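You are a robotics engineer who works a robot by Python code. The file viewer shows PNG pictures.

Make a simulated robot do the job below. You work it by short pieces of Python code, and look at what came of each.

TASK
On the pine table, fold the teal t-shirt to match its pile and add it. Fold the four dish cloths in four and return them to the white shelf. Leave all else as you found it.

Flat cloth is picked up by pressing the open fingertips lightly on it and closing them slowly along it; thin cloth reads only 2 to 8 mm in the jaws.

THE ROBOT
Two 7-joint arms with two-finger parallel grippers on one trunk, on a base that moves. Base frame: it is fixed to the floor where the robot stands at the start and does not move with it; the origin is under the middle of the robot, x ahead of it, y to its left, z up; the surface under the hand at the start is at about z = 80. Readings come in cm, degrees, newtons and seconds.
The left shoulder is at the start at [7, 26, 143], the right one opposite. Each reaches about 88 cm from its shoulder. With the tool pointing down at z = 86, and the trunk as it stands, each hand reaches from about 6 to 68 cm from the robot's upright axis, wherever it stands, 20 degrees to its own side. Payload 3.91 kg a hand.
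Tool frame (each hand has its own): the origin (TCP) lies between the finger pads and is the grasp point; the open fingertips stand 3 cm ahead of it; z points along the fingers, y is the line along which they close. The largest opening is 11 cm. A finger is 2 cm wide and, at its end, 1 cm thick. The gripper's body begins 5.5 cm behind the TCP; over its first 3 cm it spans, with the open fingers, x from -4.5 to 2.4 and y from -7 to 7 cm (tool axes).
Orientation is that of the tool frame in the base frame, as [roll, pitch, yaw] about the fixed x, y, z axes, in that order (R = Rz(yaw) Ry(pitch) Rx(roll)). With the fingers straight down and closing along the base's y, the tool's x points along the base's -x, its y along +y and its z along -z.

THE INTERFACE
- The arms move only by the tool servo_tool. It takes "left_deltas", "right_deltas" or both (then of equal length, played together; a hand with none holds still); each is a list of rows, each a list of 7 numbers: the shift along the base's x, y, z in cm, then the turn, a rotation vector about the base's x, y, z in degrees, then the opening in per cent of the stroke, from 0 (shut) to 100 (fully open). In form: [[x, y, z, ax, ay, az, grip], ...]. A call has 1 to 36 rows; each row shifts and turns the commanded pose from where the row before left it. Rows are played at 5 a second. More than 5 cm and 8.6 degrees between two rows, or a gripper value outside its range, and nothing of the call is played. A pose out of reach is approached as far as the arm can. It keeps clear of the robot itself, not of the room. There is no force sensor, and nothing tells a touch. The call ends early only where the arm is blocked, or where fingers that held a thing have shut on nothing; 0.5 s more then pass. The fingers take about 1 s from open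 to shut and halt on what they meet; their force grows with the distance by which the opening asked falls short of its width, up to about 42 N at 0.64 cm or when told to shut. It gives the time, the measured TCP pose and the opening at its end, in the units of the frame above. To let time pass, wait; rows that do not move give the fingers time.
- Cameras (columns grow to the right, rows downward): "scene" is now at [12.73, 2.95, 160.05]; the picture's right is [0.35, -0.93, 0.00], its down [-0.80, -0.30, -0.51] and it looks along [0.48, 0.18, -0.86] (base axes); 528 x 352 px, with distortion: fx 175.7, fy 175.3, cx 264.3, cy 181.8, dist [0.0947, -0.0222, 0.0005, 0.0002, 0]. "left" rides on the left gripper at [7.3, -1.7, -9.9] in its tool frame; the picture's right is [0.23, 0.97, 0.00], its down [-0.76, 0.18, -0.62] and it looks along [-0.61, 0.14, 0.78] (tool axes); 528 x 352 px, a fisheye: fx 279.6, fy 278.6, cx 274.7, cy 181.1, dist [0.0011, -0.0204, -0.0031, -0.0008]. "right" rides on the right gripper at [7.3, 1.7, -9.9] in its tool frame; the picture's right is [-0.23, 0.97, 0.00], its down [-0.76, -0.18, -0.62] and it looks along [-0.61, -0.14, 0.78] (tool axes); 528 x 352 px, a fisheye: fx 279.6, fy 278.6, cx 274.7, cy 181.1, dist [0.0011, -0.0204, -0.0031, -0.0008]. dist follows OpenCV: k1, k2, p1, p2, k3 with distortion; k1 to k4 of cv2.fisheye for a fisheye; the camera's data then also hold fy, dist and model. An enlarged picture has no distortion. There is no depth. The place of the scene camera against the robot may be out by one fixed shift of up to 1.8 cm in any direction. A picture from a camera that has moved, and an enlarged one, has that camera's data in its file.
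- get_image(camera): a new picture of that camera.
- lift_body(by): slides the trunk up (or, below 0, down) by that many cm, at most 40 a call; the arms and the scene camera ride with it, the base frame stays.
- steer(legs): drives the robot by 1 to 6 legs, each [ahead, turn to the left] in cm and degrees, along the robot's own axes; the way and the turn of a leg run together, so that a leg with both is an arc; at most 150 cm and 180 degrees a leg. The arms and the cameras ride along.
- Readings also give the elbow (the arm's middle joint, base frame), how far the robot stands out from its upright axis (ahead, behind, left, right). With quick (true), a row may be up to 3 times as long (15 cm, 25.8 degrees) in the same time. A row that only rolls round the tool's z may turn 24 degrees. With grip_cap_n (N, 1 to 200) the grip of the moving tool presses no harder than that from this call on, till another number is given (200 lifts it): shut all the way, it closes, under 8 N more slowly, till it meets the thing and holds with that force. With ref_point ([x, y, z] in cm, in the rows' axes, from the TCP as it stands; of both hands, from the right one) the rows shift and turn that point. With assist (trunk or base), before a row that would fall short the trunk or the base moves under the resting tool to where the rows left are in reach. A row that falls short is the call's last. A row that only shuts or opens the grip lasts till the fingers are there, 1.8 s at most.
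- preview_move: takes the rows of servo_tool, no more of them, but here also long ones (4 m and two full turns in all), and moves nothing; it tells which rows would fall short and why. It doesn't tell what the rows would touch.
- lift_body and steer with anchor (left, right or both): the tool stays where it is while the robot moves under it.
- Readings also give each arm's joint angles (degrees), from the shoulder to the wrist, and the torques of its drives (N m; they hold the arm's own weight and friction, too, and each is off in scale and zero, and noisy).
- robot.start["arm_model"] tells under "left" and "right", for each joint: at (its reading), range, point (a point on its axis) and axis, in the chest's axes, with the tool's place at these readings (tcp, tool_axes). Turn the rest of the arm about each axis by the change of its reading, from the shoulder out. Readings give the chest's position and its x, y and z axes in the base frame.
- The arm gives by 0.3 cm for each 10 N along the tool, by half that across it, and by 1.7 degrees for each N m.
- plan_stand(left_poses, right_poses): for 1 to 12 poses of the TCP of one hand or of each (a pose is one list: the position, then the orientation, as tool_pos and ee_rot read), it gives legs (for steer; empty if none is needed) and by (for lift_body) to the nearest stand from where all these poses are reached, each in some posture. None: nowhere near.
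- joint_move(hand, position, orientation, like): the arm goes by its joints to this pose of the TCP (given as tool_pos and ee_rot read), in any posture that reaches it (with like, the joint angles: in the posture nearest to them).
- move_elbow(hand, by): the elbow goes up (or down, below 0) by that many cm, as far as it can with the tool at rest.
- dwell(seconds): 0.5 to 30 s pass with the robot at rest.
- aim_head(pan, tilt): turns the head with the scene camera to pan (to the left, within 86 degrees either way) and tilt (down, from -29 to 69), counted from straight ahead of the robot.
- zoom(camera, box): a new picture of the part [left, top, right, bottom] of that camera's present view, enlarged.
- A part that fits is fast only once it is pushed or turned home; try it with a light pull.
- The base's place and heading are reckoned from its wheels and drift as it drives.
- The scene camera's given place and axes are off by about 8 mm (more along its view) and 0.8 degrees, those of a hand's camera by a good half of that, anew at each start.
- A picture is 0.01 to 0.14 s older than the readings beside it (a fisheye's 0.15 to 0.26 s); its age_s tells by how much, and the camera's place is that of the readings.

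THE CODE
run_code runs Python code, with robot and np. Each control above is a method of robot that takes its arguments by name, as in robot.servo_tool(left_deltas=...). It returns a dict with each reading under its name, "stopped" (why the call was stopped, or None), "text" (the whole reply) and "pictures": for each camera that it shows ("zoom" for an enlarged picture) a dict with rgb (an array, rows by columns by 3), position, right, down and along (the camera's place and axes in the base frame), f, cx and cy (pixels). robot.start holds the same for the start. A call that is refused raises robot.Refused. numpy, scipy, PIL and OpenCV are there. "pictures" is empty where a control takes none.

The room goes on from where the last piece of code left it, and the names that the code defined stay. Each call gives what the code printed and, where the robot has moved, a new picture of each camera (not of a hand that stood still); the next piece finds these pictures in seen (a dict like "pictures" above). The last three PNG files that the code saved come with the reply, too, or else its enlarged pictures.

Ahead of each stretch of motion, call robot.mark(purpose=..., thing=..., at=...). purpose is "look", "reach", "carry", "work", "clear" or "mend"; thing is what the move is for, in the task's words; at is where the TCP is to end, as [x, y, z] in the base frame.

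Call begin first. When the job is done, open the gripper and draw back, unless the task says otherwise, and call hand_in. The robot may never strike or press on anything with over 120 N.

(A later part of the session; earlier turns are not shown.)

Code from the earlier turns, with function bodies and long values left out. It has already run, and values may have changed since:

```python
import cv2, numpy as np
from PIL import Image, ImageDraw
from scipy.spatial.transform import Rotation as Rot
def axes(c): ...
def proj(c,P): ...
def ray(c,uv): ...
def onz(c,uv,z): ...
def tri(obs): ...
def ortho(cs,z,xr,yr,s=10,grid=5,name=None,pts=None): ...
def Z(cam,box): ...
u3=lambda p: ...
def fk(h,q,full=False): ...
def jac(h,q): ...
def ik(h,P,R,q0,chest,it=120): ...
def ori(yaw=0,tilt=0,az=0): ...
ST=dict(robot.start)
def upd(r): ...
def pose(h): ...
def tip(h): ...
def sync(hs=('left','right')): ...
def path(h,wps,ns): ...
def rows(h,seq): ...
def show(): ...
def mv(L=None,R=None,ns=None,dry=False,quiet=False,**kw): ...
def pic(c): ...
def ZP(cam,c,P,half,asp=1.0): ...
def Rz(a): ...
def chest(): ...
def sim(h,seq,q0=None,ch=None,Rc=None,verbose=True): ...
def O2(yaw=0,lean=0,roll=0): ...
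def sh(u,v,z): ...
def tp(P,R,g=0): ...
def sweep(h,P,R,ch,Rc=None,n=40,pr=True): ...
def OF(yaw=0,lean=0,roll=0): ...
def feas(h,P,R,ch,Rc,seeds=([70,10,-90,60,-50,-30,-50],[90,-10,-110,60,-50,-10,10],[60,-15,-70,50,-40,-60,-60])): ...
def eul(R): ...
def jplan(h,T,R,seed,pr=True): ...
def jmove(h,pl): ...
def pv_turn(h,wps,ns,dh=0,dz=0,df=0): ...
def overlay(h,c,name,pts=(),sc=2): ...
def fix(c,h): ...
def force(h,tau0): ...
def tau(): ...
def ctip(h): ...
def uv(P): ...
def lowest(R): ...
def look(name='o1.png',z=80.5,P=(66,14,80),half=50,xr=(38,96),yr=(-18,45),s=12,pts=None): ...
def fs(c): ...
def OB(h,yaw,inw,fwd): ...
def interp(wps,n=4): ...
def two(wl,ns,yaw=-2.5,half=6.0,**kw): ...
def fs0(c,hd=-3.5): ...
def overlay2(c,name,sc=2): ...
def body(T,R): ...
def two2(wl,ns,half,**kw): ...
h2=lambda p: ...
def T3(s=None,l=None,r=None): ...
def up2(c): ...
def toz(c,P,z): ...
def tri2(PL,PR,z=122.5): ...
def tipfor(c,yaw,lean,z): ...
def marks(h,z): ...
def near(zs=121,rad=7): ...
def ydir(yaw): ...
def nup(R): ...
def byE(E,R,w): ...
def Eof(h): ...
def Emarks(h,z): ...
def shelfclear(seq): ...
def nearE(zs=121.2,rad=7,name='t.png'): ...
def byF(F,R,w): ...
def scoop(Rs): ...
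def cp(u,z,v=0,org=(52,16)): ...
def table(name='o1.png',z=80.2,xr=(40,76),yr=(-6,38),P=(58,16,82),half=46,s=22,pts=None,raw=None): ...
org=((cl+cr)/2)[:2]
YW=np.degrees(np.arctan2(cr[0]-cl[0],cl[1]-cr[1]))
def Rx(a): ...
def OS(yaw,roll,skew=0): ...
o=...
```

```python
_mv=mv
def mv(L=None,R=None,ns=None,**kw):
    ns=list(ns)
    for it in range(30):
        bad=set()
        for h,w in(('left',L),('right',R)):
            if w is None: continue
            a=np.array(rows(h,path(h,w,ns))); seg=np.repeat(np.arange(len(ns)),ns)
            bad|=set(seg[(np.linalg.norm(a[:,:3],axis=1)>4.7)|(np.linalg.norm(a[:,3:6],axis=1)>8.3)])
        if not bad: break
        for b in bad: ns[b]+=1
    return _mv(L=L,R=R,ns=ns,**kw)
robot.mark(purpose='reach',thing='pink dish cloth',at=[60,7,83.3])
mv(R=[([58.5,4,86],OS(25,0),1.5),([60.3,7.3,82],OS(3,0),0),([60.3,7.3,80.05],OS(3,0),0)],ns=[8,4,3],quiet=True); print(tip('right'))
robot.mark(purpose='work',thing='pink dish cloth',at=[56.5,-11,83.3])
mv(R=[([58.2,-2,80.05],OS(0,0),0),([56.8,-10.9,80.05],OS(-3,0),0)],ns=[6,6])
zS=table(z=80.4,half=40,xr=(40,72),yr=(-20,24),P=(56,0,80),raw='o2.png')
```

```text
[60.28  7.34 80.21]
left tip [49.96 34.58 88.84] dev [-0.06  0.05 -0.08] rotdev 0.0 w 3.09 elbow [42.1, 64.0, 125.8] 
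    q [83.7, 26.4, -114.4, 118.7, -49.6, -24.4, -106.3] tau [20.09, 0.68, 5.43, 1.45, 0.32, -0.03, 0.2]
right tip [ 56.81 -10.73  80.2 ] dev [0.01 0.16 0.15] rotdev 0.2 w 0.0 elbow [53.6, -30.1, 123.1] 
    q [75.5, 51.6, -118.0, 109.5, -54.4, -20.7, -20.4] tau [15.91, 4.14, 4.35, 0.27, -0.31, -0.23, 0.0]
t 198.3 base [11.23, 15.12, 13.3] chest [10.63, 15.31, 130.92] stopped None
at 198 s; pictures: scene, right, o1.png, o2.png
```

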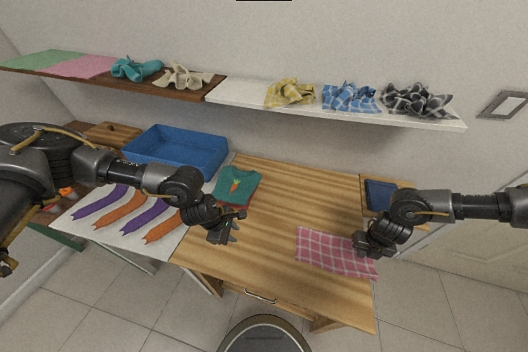

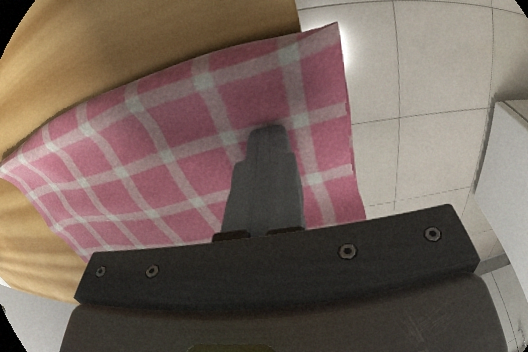

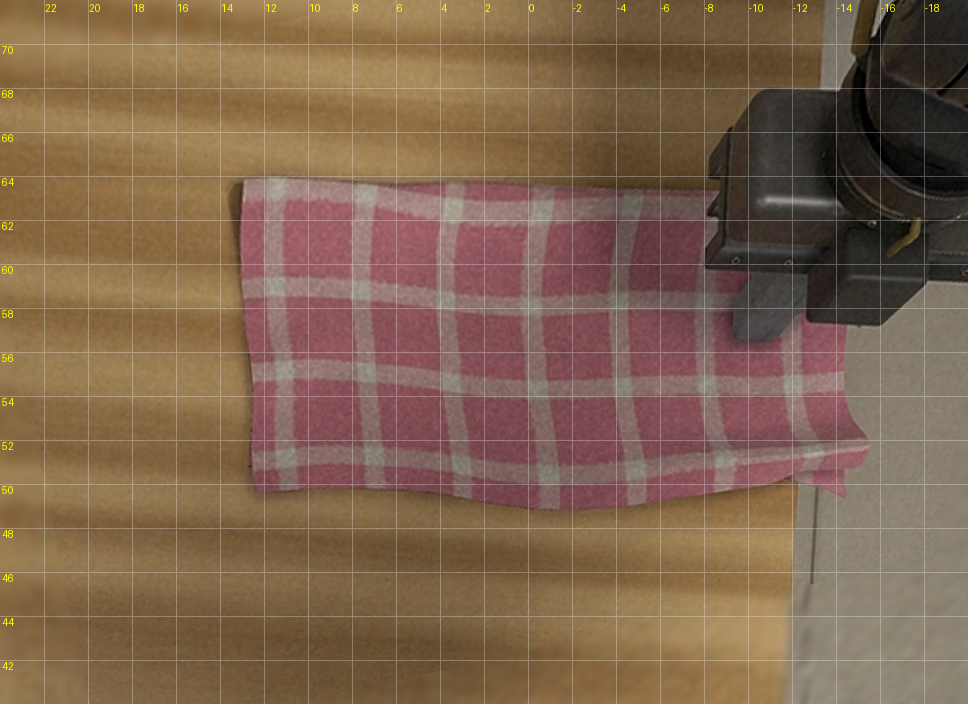

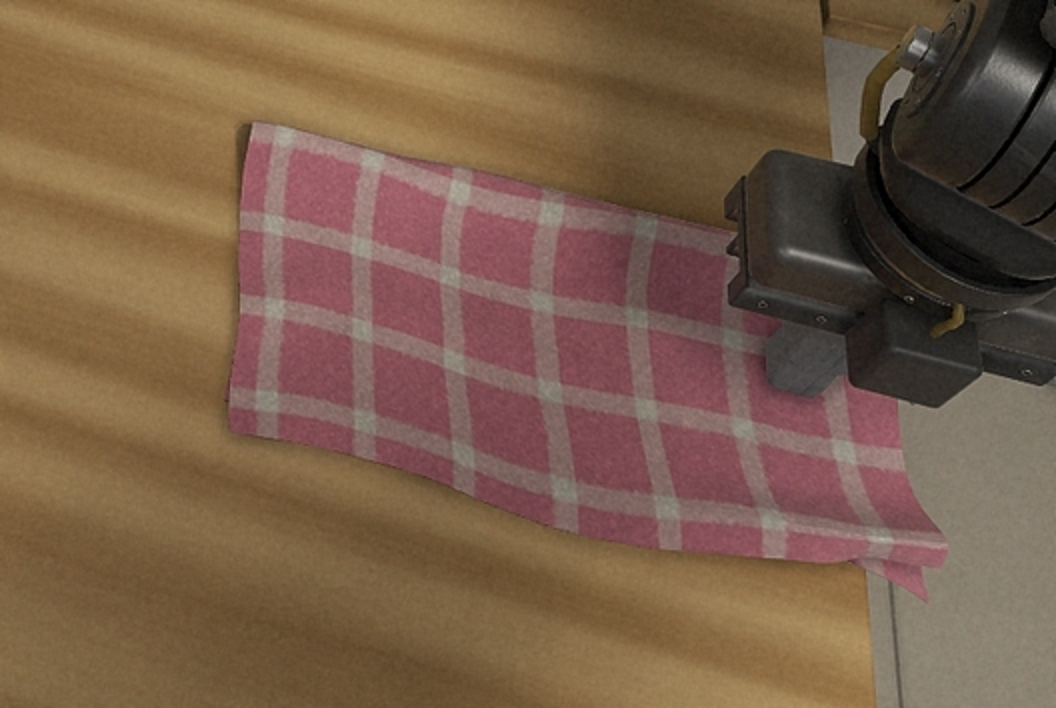

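```python
ortho(fix(pic('right'),'right'),80.1,(50,68),(-20,-4),s=30,grid=2,name='o3.png')
mv(R=[([56.7,-11.9,80.05],OS(-3,0),0)],ns=[2],quiet=True)
robot.mark(purpose='reach',thing='pink dish cloth',at=[56.5,-16,81])
mv(R=[([56.7,-12.5,83],OS(-3,10),0.5),([56.5,-18,83],OS(-3,48),4),([56.5,-17,80.2],OS(-3,74),4.5),([56.7,-13.4,80.1],OS(-3,76),4.5)],ns=[3,5,4,3])
zR=fix(Z('right',[170,40,370,240]),'right')
```

```text
left tip [49.99 34.54 88.84] dev [-0.03  0.01 -0.08] rotdev 0.0 w 3.09 elbow [42.1, 64.0, 125.8] 
    q [83.7, 26.4, -114.4, 118.7, -49.6, -24.4, -106.3] tau [19.18, 0.84, 5.22, 1.27, 0.4, 0.12, 0.1]
right tip [ 56.68 -13.39  80.02] dev [-0.02  0.01 -0.08] rotdev 0.3 w 4.58 elbow [40.0, -36.6, 111.6] 
    q [27.1, 60.0, -93.1, 62.5, 24.7, 65.7, -38.4] tau [11.41, 17.01, 3.82, -0.73, 1.1, 0.32, 0.0]
t 202.9 base [11.23, 15.12, 13.3] chest [10.67, 15.25, 130.94] stopped None
at 203 s; pictures: scene, right, o3.png
```

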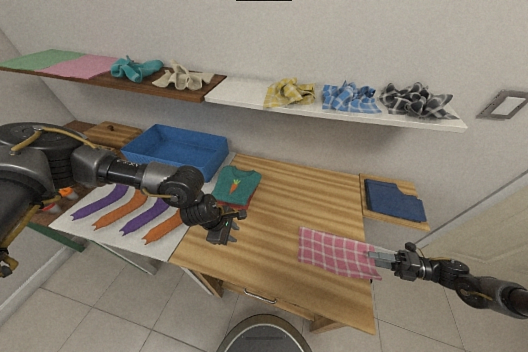

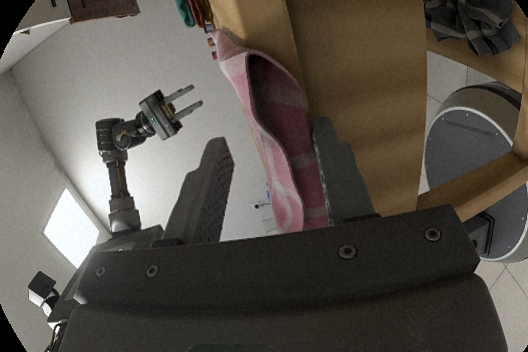

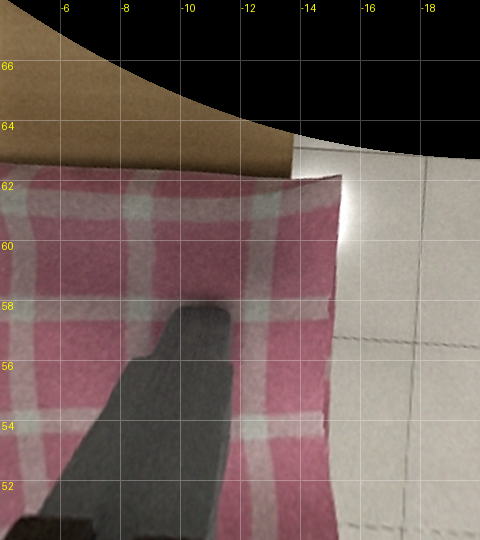

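```python
overlay('right',zR,'o1.png'); zS=fs(ZP('scene',pic('scene'),[56,-14,80],16,1.5)); overlay2(zS,'o2.png')
zX=Z('right',[420,0,528,80]); Image.fromarray(zX['rgb']).save('o3.png')
```

```text
at 203 s; pictures: o1.png, o2.png, o3.png
```

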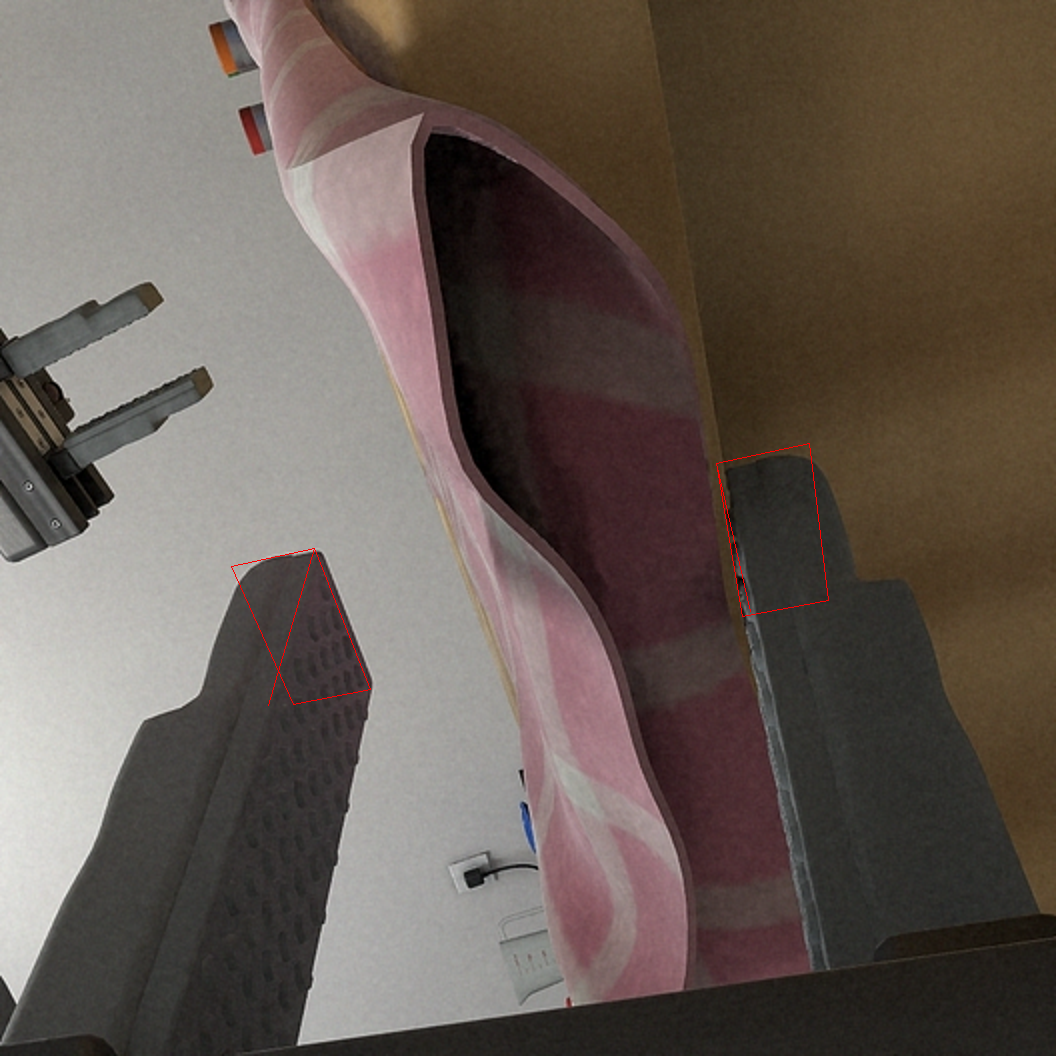

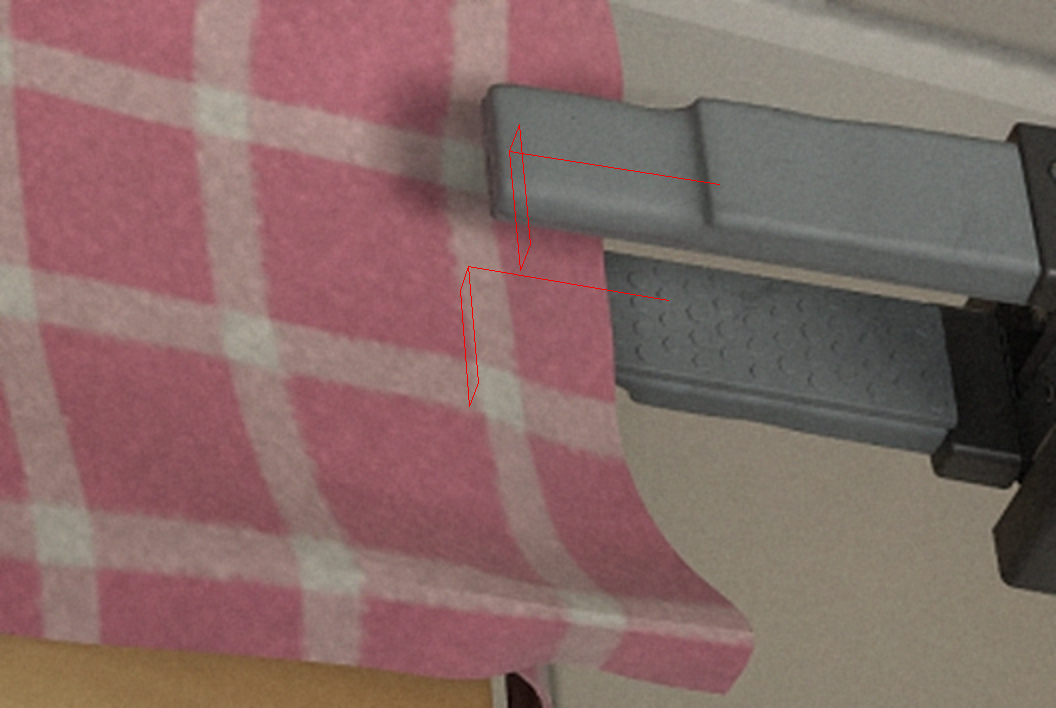

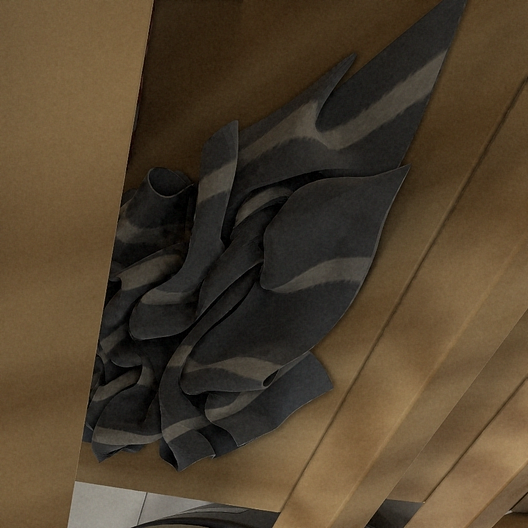

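```python
def onx(c,uv,x):
    d=ray(c,uv); p=np.asarray(c['position']); return p+d*((x-p[0])/d[:,0])[:,None]
print(zR['position'])
for x in (58,59,60): print(x,onx(zR,h2([[698,390]]),x))
for x in (54,55,56): print(x,onx(zR,h2([[750,660]]),x))
print('top edge',onx(zR,h2([[540,545]]),57.8),onx(zR,h2([[682,870]]),53.9),'fold',onx(zR,h2([[430,130]]),62.2))
print('table lower edge',[onx(zR,h2([[650,0]]),x) for x in(62,64)],onx(zR,h2([[690,270]]),59.5))
```

```text
[ 63.31 -26.64  81.16]
58 [[ 58.   -12.74  77.52]]
59 [[ 59.   -15.36  78.2 ]]
60 [[ 60.   -17.98  78.89]]
54 [[ 54.   -12.31  77.4 ]]
55 [[ 55.   -13.85  77.8 ]]
56 [[ 56.   -15.39  78.21]]
top edge [[ 57.8  -14.88  79.97]] [[ 53.9  -15.78  79.53]] fold [[ 62.2  -18.54  80.3 ]]
table lower edge [array([[ 62.  , -13.68,  77.52]]), array([[ 64.  , -33.45,  83.08]])] [[ 59.5  -13.38  77.53]]
at 203 s; pictures: none, as the robot has not moved
```

```python
Rq=OS(-3,92)
mv(R=[byF([56.7,-14.3,76.9],OS(-3,85),5),byF([56.7,-13.5,76.9],Rq,5),byF([56.7,-13.8,77.8],Rq,4.5),byF([56.7,-14.4,78.7],Rq,3.8),byF([56.7,-14.1,79.4],Rq,3.2),byF([56.7,-13.8,79.8],OS(-3,88),2.6)],ns=[2,2,2,2,1,1])
zR=fix(Z('right',[170,40,370,240]),'right'); overlay('right',zR,'o1.png')
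```

```text
left tip [49.98 34.54 88.84] dev [-0.04  0.   -0.08] rotdev 0.1 w 3.09 elbow [42.1, 64.0, 125.8] 
    q [83.6, 26.4, -114.4, 118.7, -49.6, -24.4, -106.3] tau [19.84, 0.63, 5.13, 0.78, 0.26, 0.07, 0.12]
right tip [ 56.69 -13.72  81.01] dev [-0.01  0.03 -0.11] rotdev 0.5 w 2.58 elbow [37.7, -33.5, 106.2] 
    q [16.2, 51.2, -72.2, 47.8, 25.8, 84.9, -34.4] tau [9.88, 17.43, 4.26, -0.66, 1.02, 0.31, -0.02]
t 205.3 base [11.23, 15.12, 13.3] chest [10.65, 15.22, 130.94] stopped None
at 205 s; pictures: scene, right, o1.png
```

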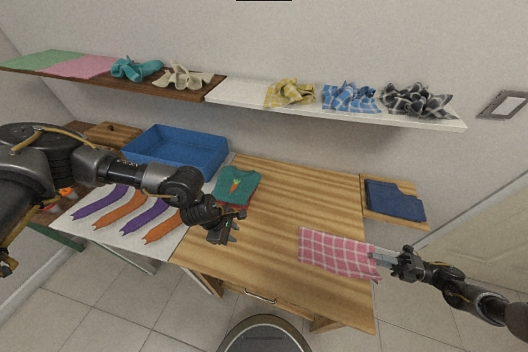

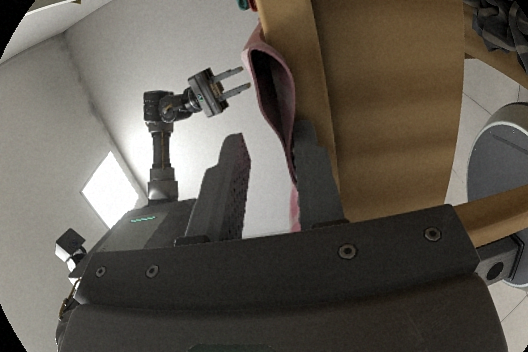

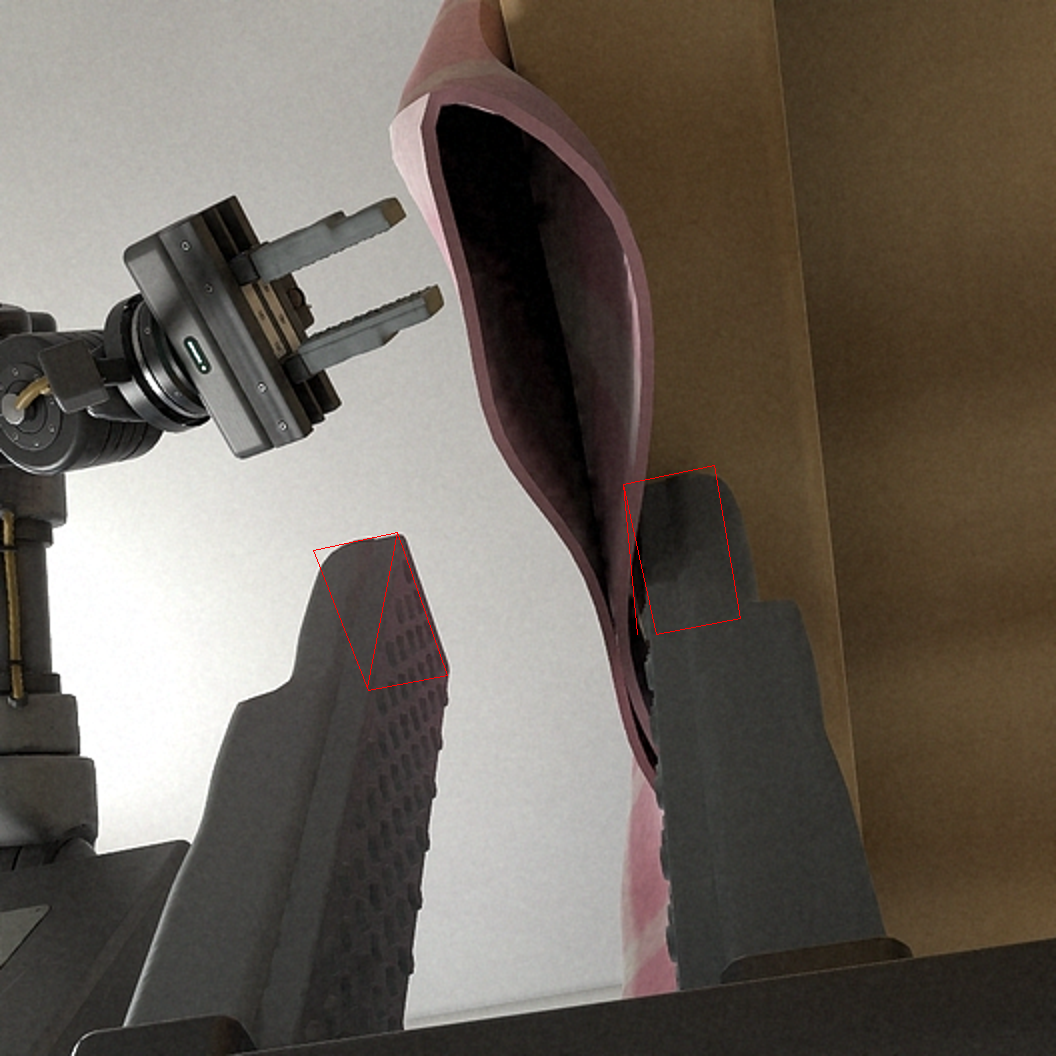

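```python
mv(R=[byF([56.7,-13.8,79.9],OS(-3,88),0),(None,None,0)],ns=[3,1],quiet=True); print(ST['right_width']); assert ST['right_width']>0.1
robot.mark(purpose='work',thing='pink dish cloth',at=[56,-24,93])
mv(R=[([56.5,-18,81.4],OS(-3,72),None),([56.3,-21.5,85],OS(-3,48),None),([56.25,-22.3,90.3],OS(-3,18),None)],ns=[4,4,5])
zS=table(z=80.3,half=40,xr=(40,72),yr=(-26,14),P=(56,-10,82),raw='o2.png')
```

```text
0.26
left tip [50.   34.55 88.83] dev [-0.02  0.02 -0.09] rotdev 0.0 w 3.09 elbow [42.1, 64.0, 125.8] 
    q [83.4, 26.3, -114.4, 118.5, -49.5, -24.5, -106.6] tau [19.87, 0.55, 5.72, 1.24, 0.35, 0.09, 0.1]
right tip [ 56.26 -22.33  90.18] dev [ 0.01 -0.04 -0.12] rotdev 0.2 w 0.26 elbow [38.5, -43.3, 129.2] 
    q [83.9, 83.9, -112.2, 111.4, -51.7, 3.2, -49.5] tau [10.4, 1.77, 7.32, -0.18, 0.5, 0.08, 0.0]
t 209.4 base [11.23, 15.12, 13.3] chest [10.68, 15.26, 131.13] stopped None
at 210 s; pictures: scene, right, o1.png, o2.png
```

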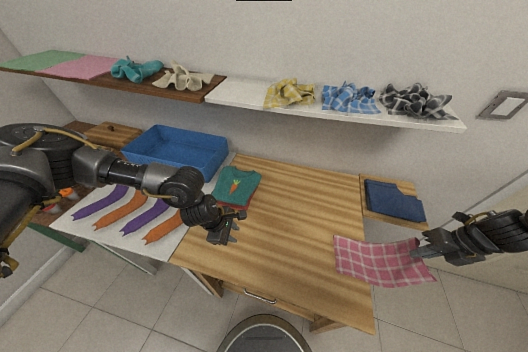

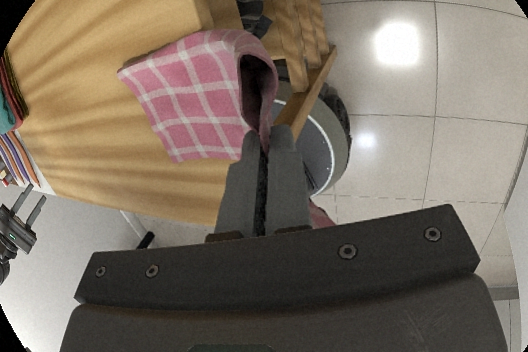

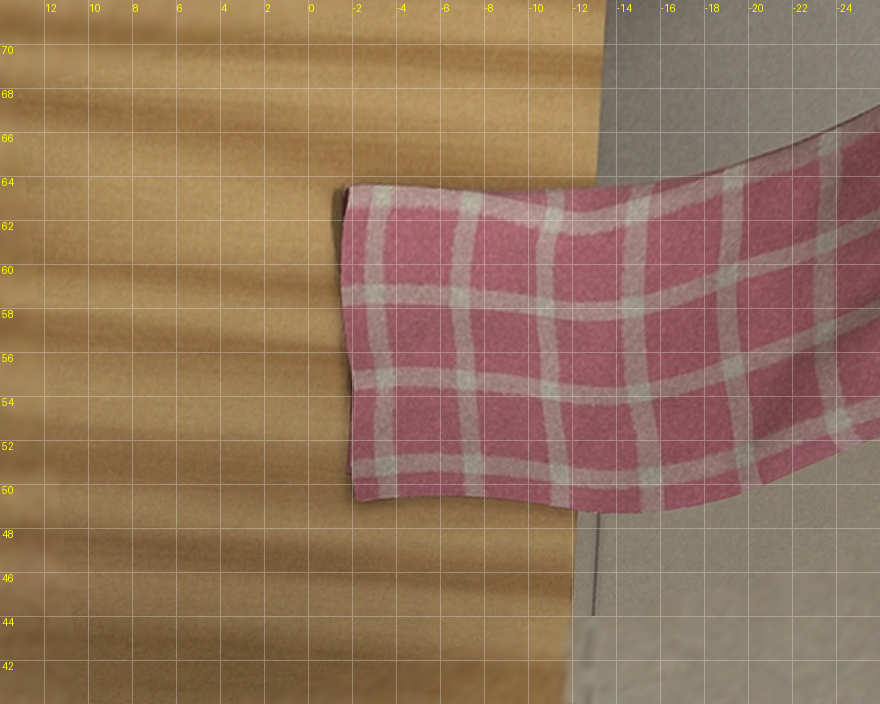

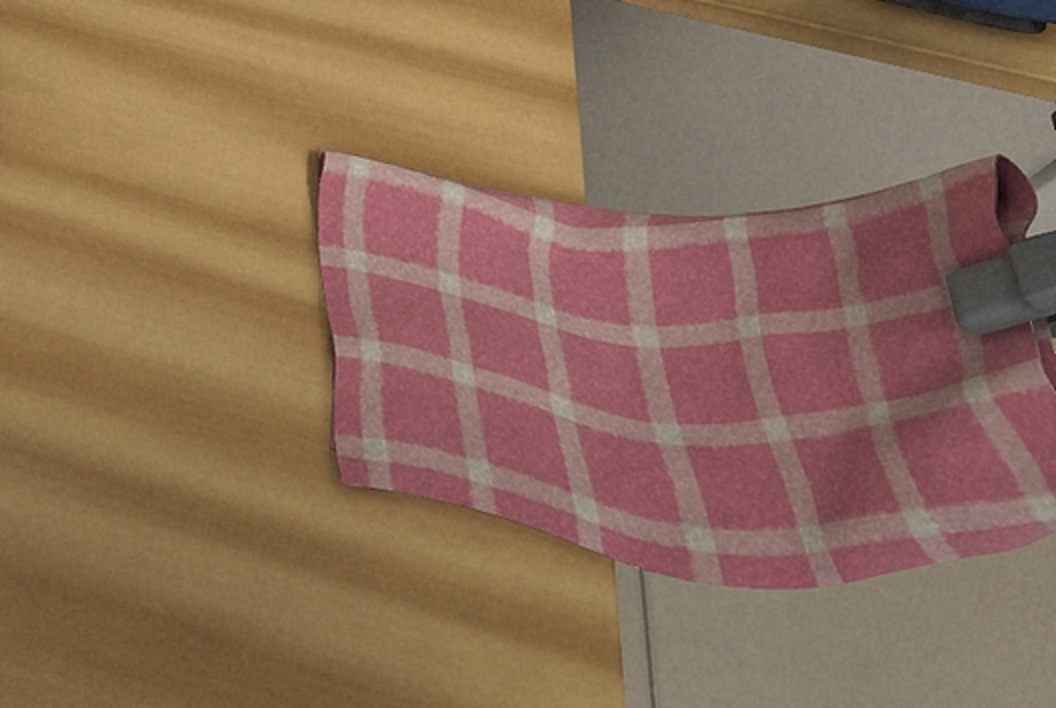

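```python
robot.mark(purpose='work',thing='pink dish cloth',at=[56.6,-3,84])
mv(R=[([56.4,-16.5,92.2],OS(-2,-6),None),([56.5,-10,89],OS(-1.5,-26),None),([56.6,-6,84.5],OS(-1,-38),None),([56.6,-4.7,82.2],OS(-1,-44),None)],ns=[4,4,4,3])
zS=table(z=80.6,half=28,xr=(44,68),yr=(-22,8),P=(56,-8,81),raw='o2.png',s=28)
```

```text
left tip [49.99 34.57 88.84] dev [-0.03  0.04 -0.08] rotdev 0.0 w 3.09 elbow [42.2, 64.0, 125.8] 
    q [83.8, 26.4, -114.3, 118.9, -49.8, -24.3, -106.1] tau [19.64, 0.63, 5.65, 1.04, 0.38, 0.13, 0.05]
right tip [56.52 -4.68 82.12] dev [-0.08  0.01 -0.07] rotdev 0.5 w 0.26 elbow [58.9, 2.5, 123.0] 
    q [81.9, -1.2, -144.8, 89.3, -77.2, 4.7, 16.3] tau [23.84, 0.55, 3.05, -0.11, -1.18, -0.01, 0.05]
t 213.1 base [11.23, 15.12, 13.3] chest [10.68, 15.29, 130.79] stopped None
at 213 s; pictures: scene, right, o1.png, o2.png
```

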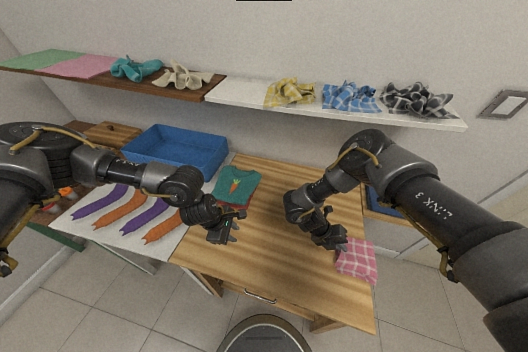

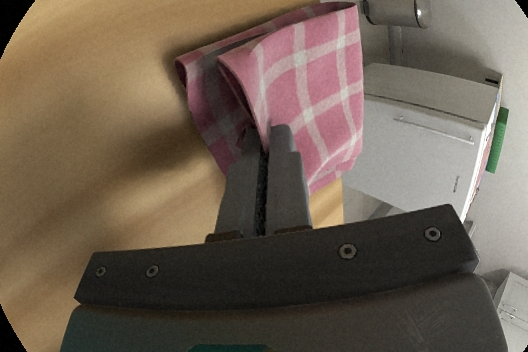

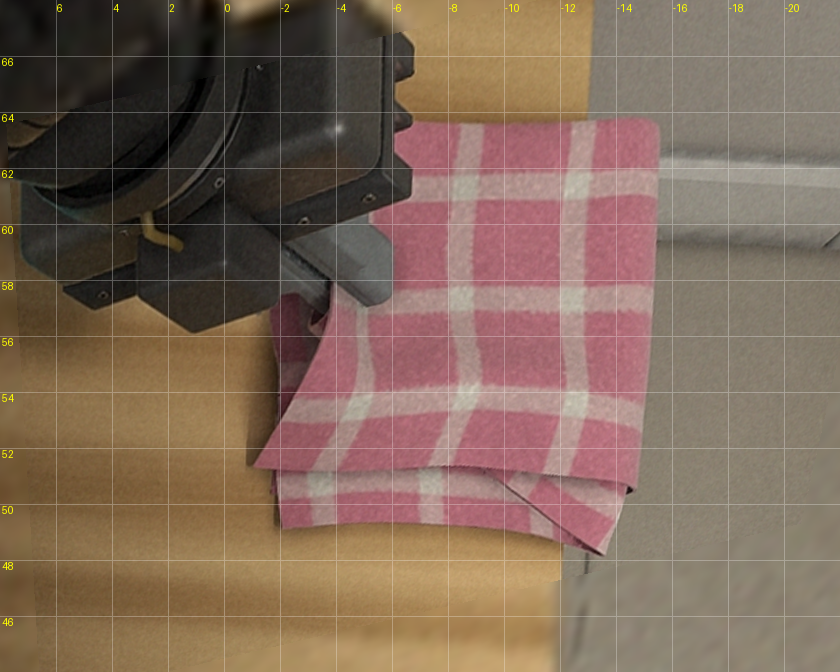

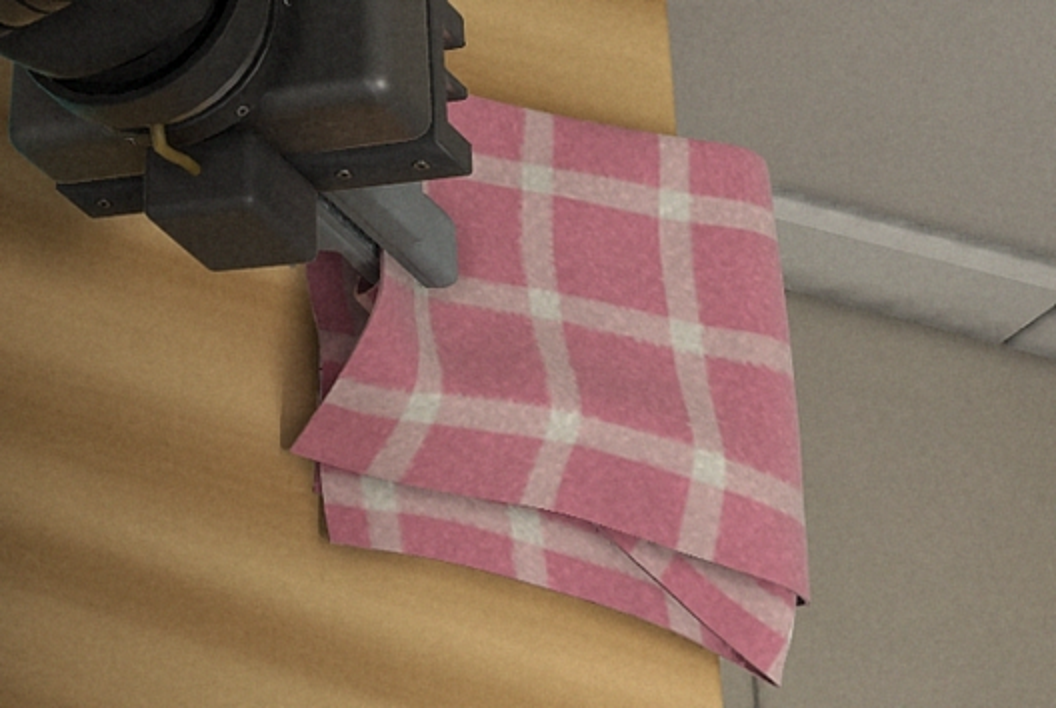

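```python
robot.mark(purpose='mend',thing='pink dish cloth',at=[56.6,10,110])
mv(R=[([56.6,-9,91],OS(-2,-18),None),([56.6,-4,102],OS(-2,0),None),([56.6,10.5,107],OS(-2,10),None)],ns=[4,4,7])
zS=fs(ZP('scene',pic('scene'),[56,10,95],40,1.5)); Image.fromarray(up2(zS)).save('o1.png')
zL=Z('left',[150,0,400,170]); Image.fromarray(zL['rgb']).save('o2.png')
```

```text
left tip [50.   34.58 88.83] dev [-0.02  0.05 -0.09] rotdev 0.0 w 3.09 elbow [42.2, 64.0, 125.8] 
    q [83.8, 26.4, -114.3, 118.8, -49.7, -24.4, -106.2] tau [20.13, 0.27, 5.81, 1.63, 0.35, 0.08, 0.08]
right tip [ 56.54  10.55 106.87] dev [-0.06  0.03 -0.13] rotdev 0.3 w 0.26 elbow [58.2, -17.1, 143.5] 
    q [113.6, 29.9, -112.5, 127.4, -60.0, 6.3, 21.9] tau [21.45, -0.26, 7.98, -1.78, 0.47, -0.08, 0.01]
t 216.8 base [11.23, 15.12, 13.3] chest [10.68, 15.31, 130.86] stopped None
at 218 s; pictures: scene, right, o1.png, o2.png
```

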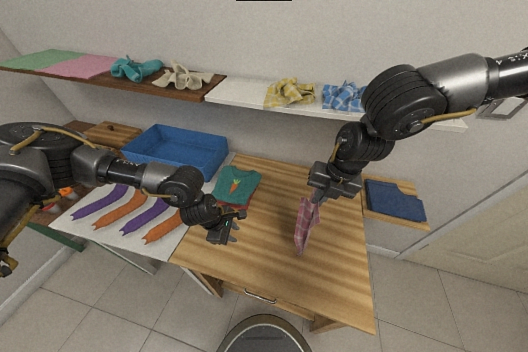

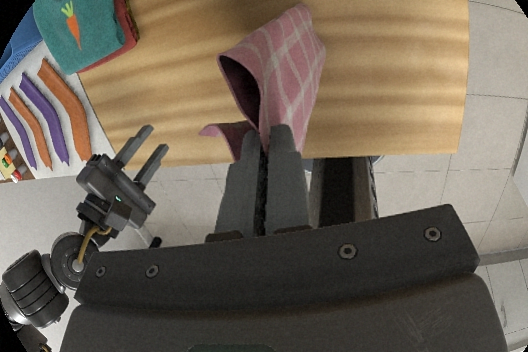

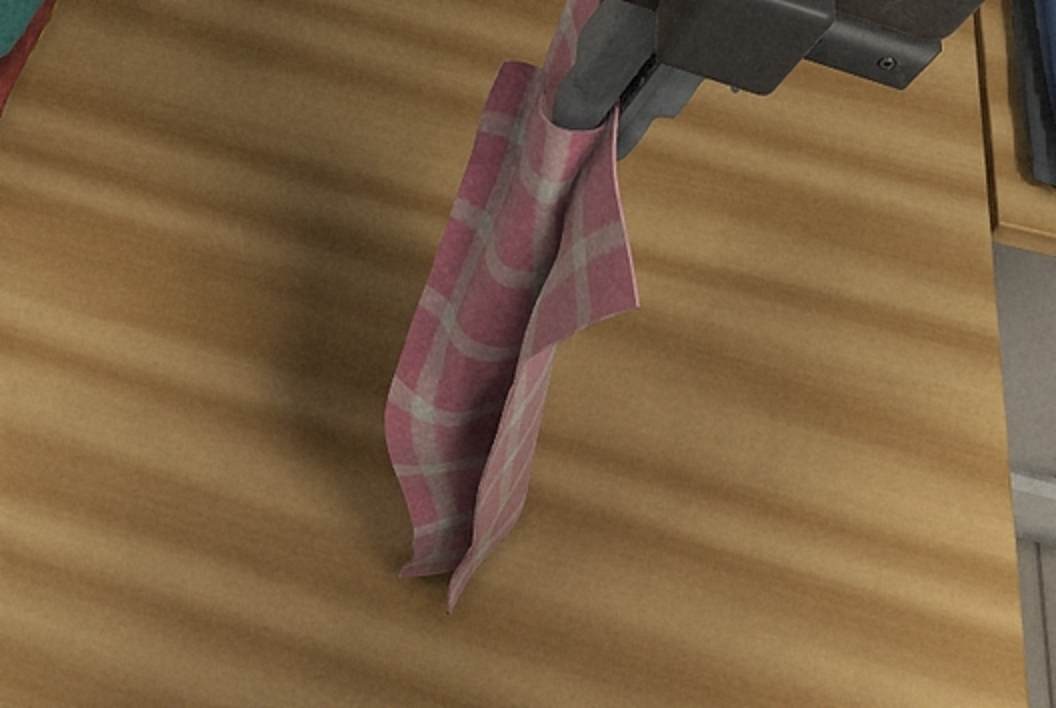

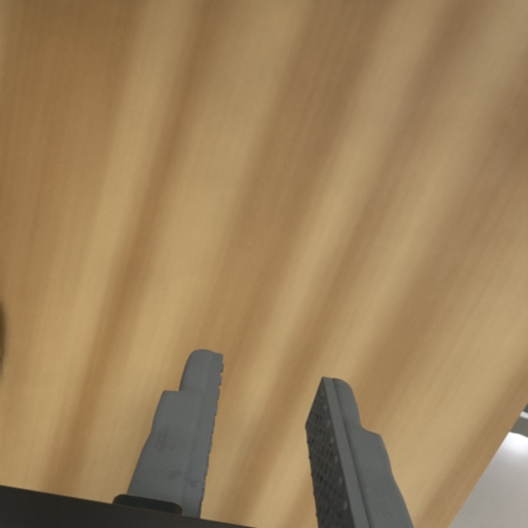

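```python
robot.mark(purpose='mend',thing='pink dish cloth',at=[56.3,-17,81])
mv(R=[([56.6,7.5,104],OS(-2,16),None),([56.5,-1,94],OS(-2,35),None),([56.4,-9,85],OS(-2.5,60),None),([56.3,-13.2,81.3],OS(-3,82),None),([56.3,-13.9,80.3],OS(-3,86),None)],ns=[3,6,6,4,2])
zS=table(z=80.4,half=40,xr=(42,70),yr=(-22,18),P=(56,-3,81),raw='o2.png')
```

```text
left tip [49.99 34.54 88.85] dev [-0.03  0.   -0.07] rotdev 0.1 w 3.09 elbow [42.1, 64.0, 125.8] 
    q [83.6, 26.4, -114.4, 118.7, -49.6, -24.4, -106.4] tau [19.21, 0.22, 5.83, 1.03, 0.41, 0.02, 0.05]
right tip [ 56.27 -14.    80.19] dev [-0.03 -0.1  -0.12] rotdev 0.2 w 0.26 elbow [37.5, -32.9, 105.5] 
    q [16.1, 49.8, -75.7, 44.4, 38.7, 84.3, -24.3] tau [11.28, 17.57, 3.5, -0.83, 1.14, 0.22, 0.0]
t 223.4 base [11.23, 15.12, 13.3] chest [10.65, 15.24, 130.98] stopped None
at 224 s; pictures: scene, right, o1.png, o2.png
```

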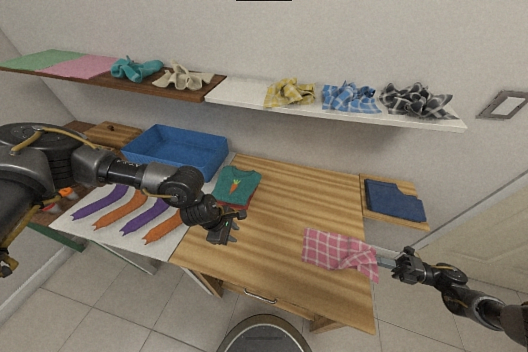

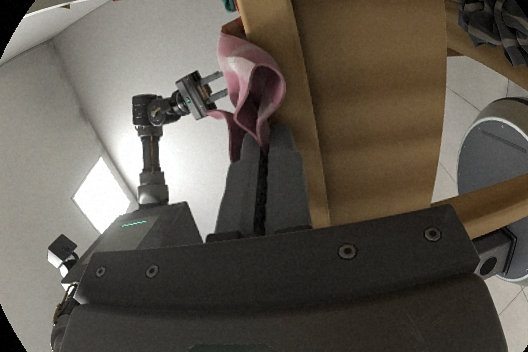

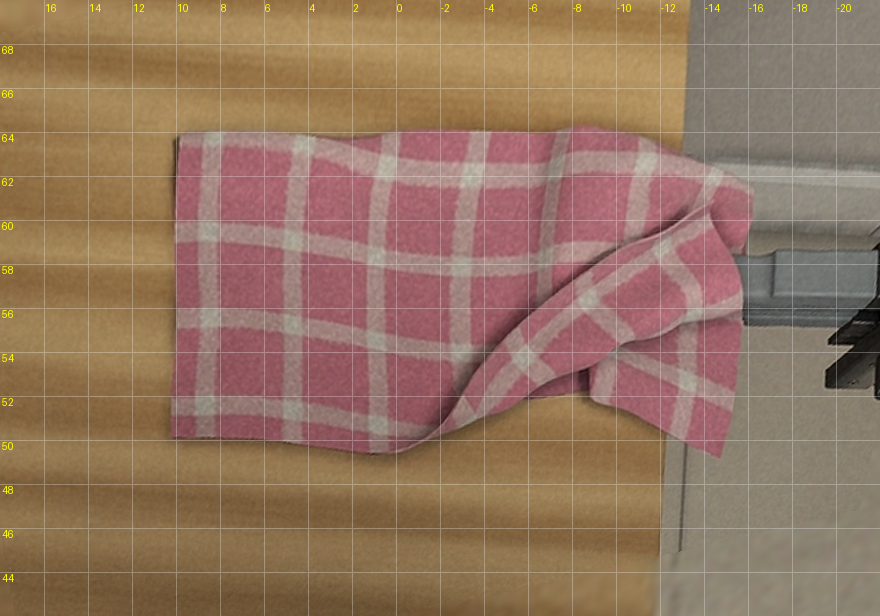

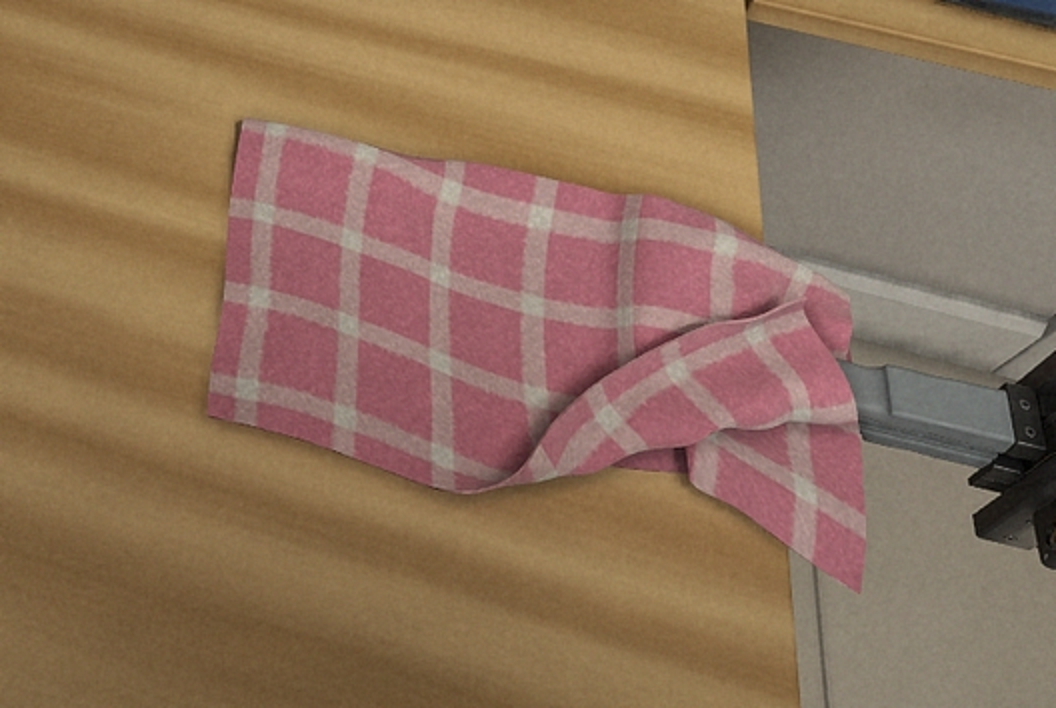

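```python
Rq=OS(-3,88)
mv(R=[([56.2,-15.8,80.2],Rq,None)],ns=[3],quiet=True)
mv(R=[byF([56.2,-15.6,79.9],Rq,1.2),byF([55,-14.3,79.8],Rq,1.2),byF([51,-13.7,79.8],Rq,1.2)],ns=[2,2,6])
zS=table(z=80.4,half=40,xr=(42,70),yr=(-22,18),P=(56,-3,81),raw='o2.png')
```

```text
left tip [49.99 34.54 88.84] dev [-0.03  0.   -0.08] rotdev 0.1 w 3.09 elbow [42.1, 64.0, 125.8] 
    q [83.6, 26.4, -114.4, 118.7, -49.6, -24.4, -106.4] tau [19.75, 0.43, 4.98, 0.99, 0.38, 0.08, 0.1]
right tip [ 51.04 -13.76  80.32] dev [ 0.04 -0.08 -0.09] rotdev 0.3 w 1.22 elbow [34.7, -35.0, 106.3] 
    q [9.6, 53.0, -76.2, 53.1, 43.5, 80.8, -26.0] tau [7.0, 17.73, 3.08, -0.42, 1.21, 0.23, 0.0]
t 227.1 base [11.23, 15.12, 13.3] chest [10.68, 15.23, 130.97] stopped None
at 227 s; pictures: scene, right, o1.png, o2.png
```

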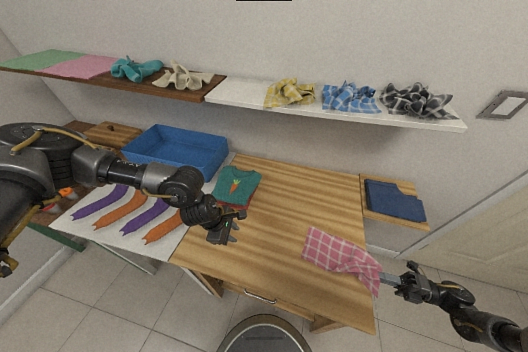

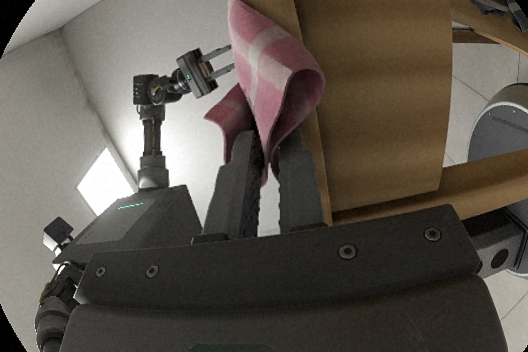

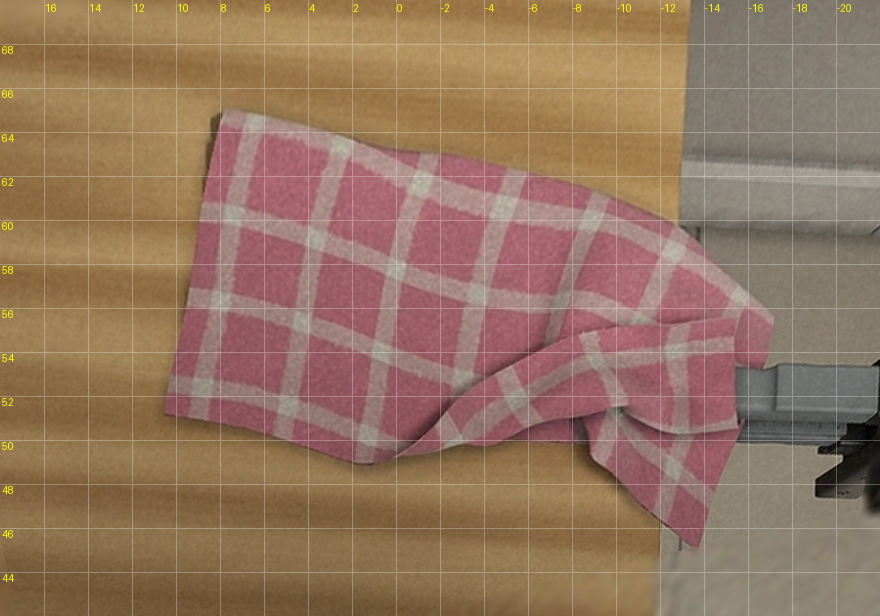

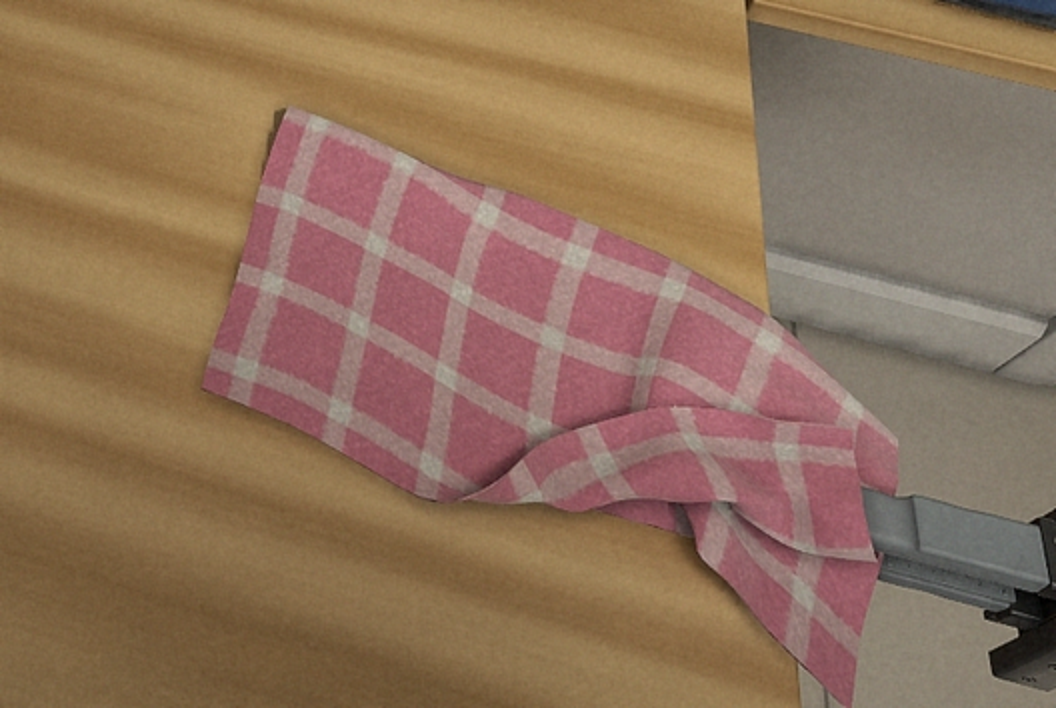

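```python
robot.mark(purpose='mend',thing='pink dish cloth',at=[56,8,83])
RP=OB('left',-3,38,0)
mv(R=[byF([51,-13.7,79.9],Rq,0)],ns=[2],quiet=True); print(ST['right_width'])
mv(L=[([52,22,87],OB('left',0,30,4),7),([57,7,83],RP,8)],R=[([53.5,-14.6,80.1],Rq,0),([56,-15.2,80.1],Rq,0)],ns=[5,6])
zS=table(z=80.4,half=40,xr=(42,70),yr=(-22,18),P=(56,-3,81))
ortho(fix(pic('left'),'left'),80.3,(42,70),(-22,18),s=22,grid=2,name='o2.png');
```

```text
0.27
left tip [56.94  7.04 82.97] dev [-0.05  0.04 -0.03] rotdev 0.4 w 7.95 elbow [46.5, 43.4, 116.2] 
    q [68.3, -5.9, -108.6, 68.6, -35.3, 6.7, -123.8] tau [21.71, -2.39, 6.03, 1.01, 0.73, 0.54, 0.09]
right tip [ 56.06 -15.25  80.05] dev [ 0.06 -0.05 -0.06] rotdev 0.2 w 0.26 elbow [37.0, -31.9, 104.3] 
    q [14.3, 47.4, -69.1, 38.7, 34.6, 91.3, -26.3] tau [9.49, 17.49, 3.12, -0.56, 1.09, 0.15, 0.0]
t 231.1 base [11.23, 15.12, 13.3] chest [10.65, 15.27, 130.93] stopped None
at 231 s; pictures: scene, right, left, o1.png, o2.png
```

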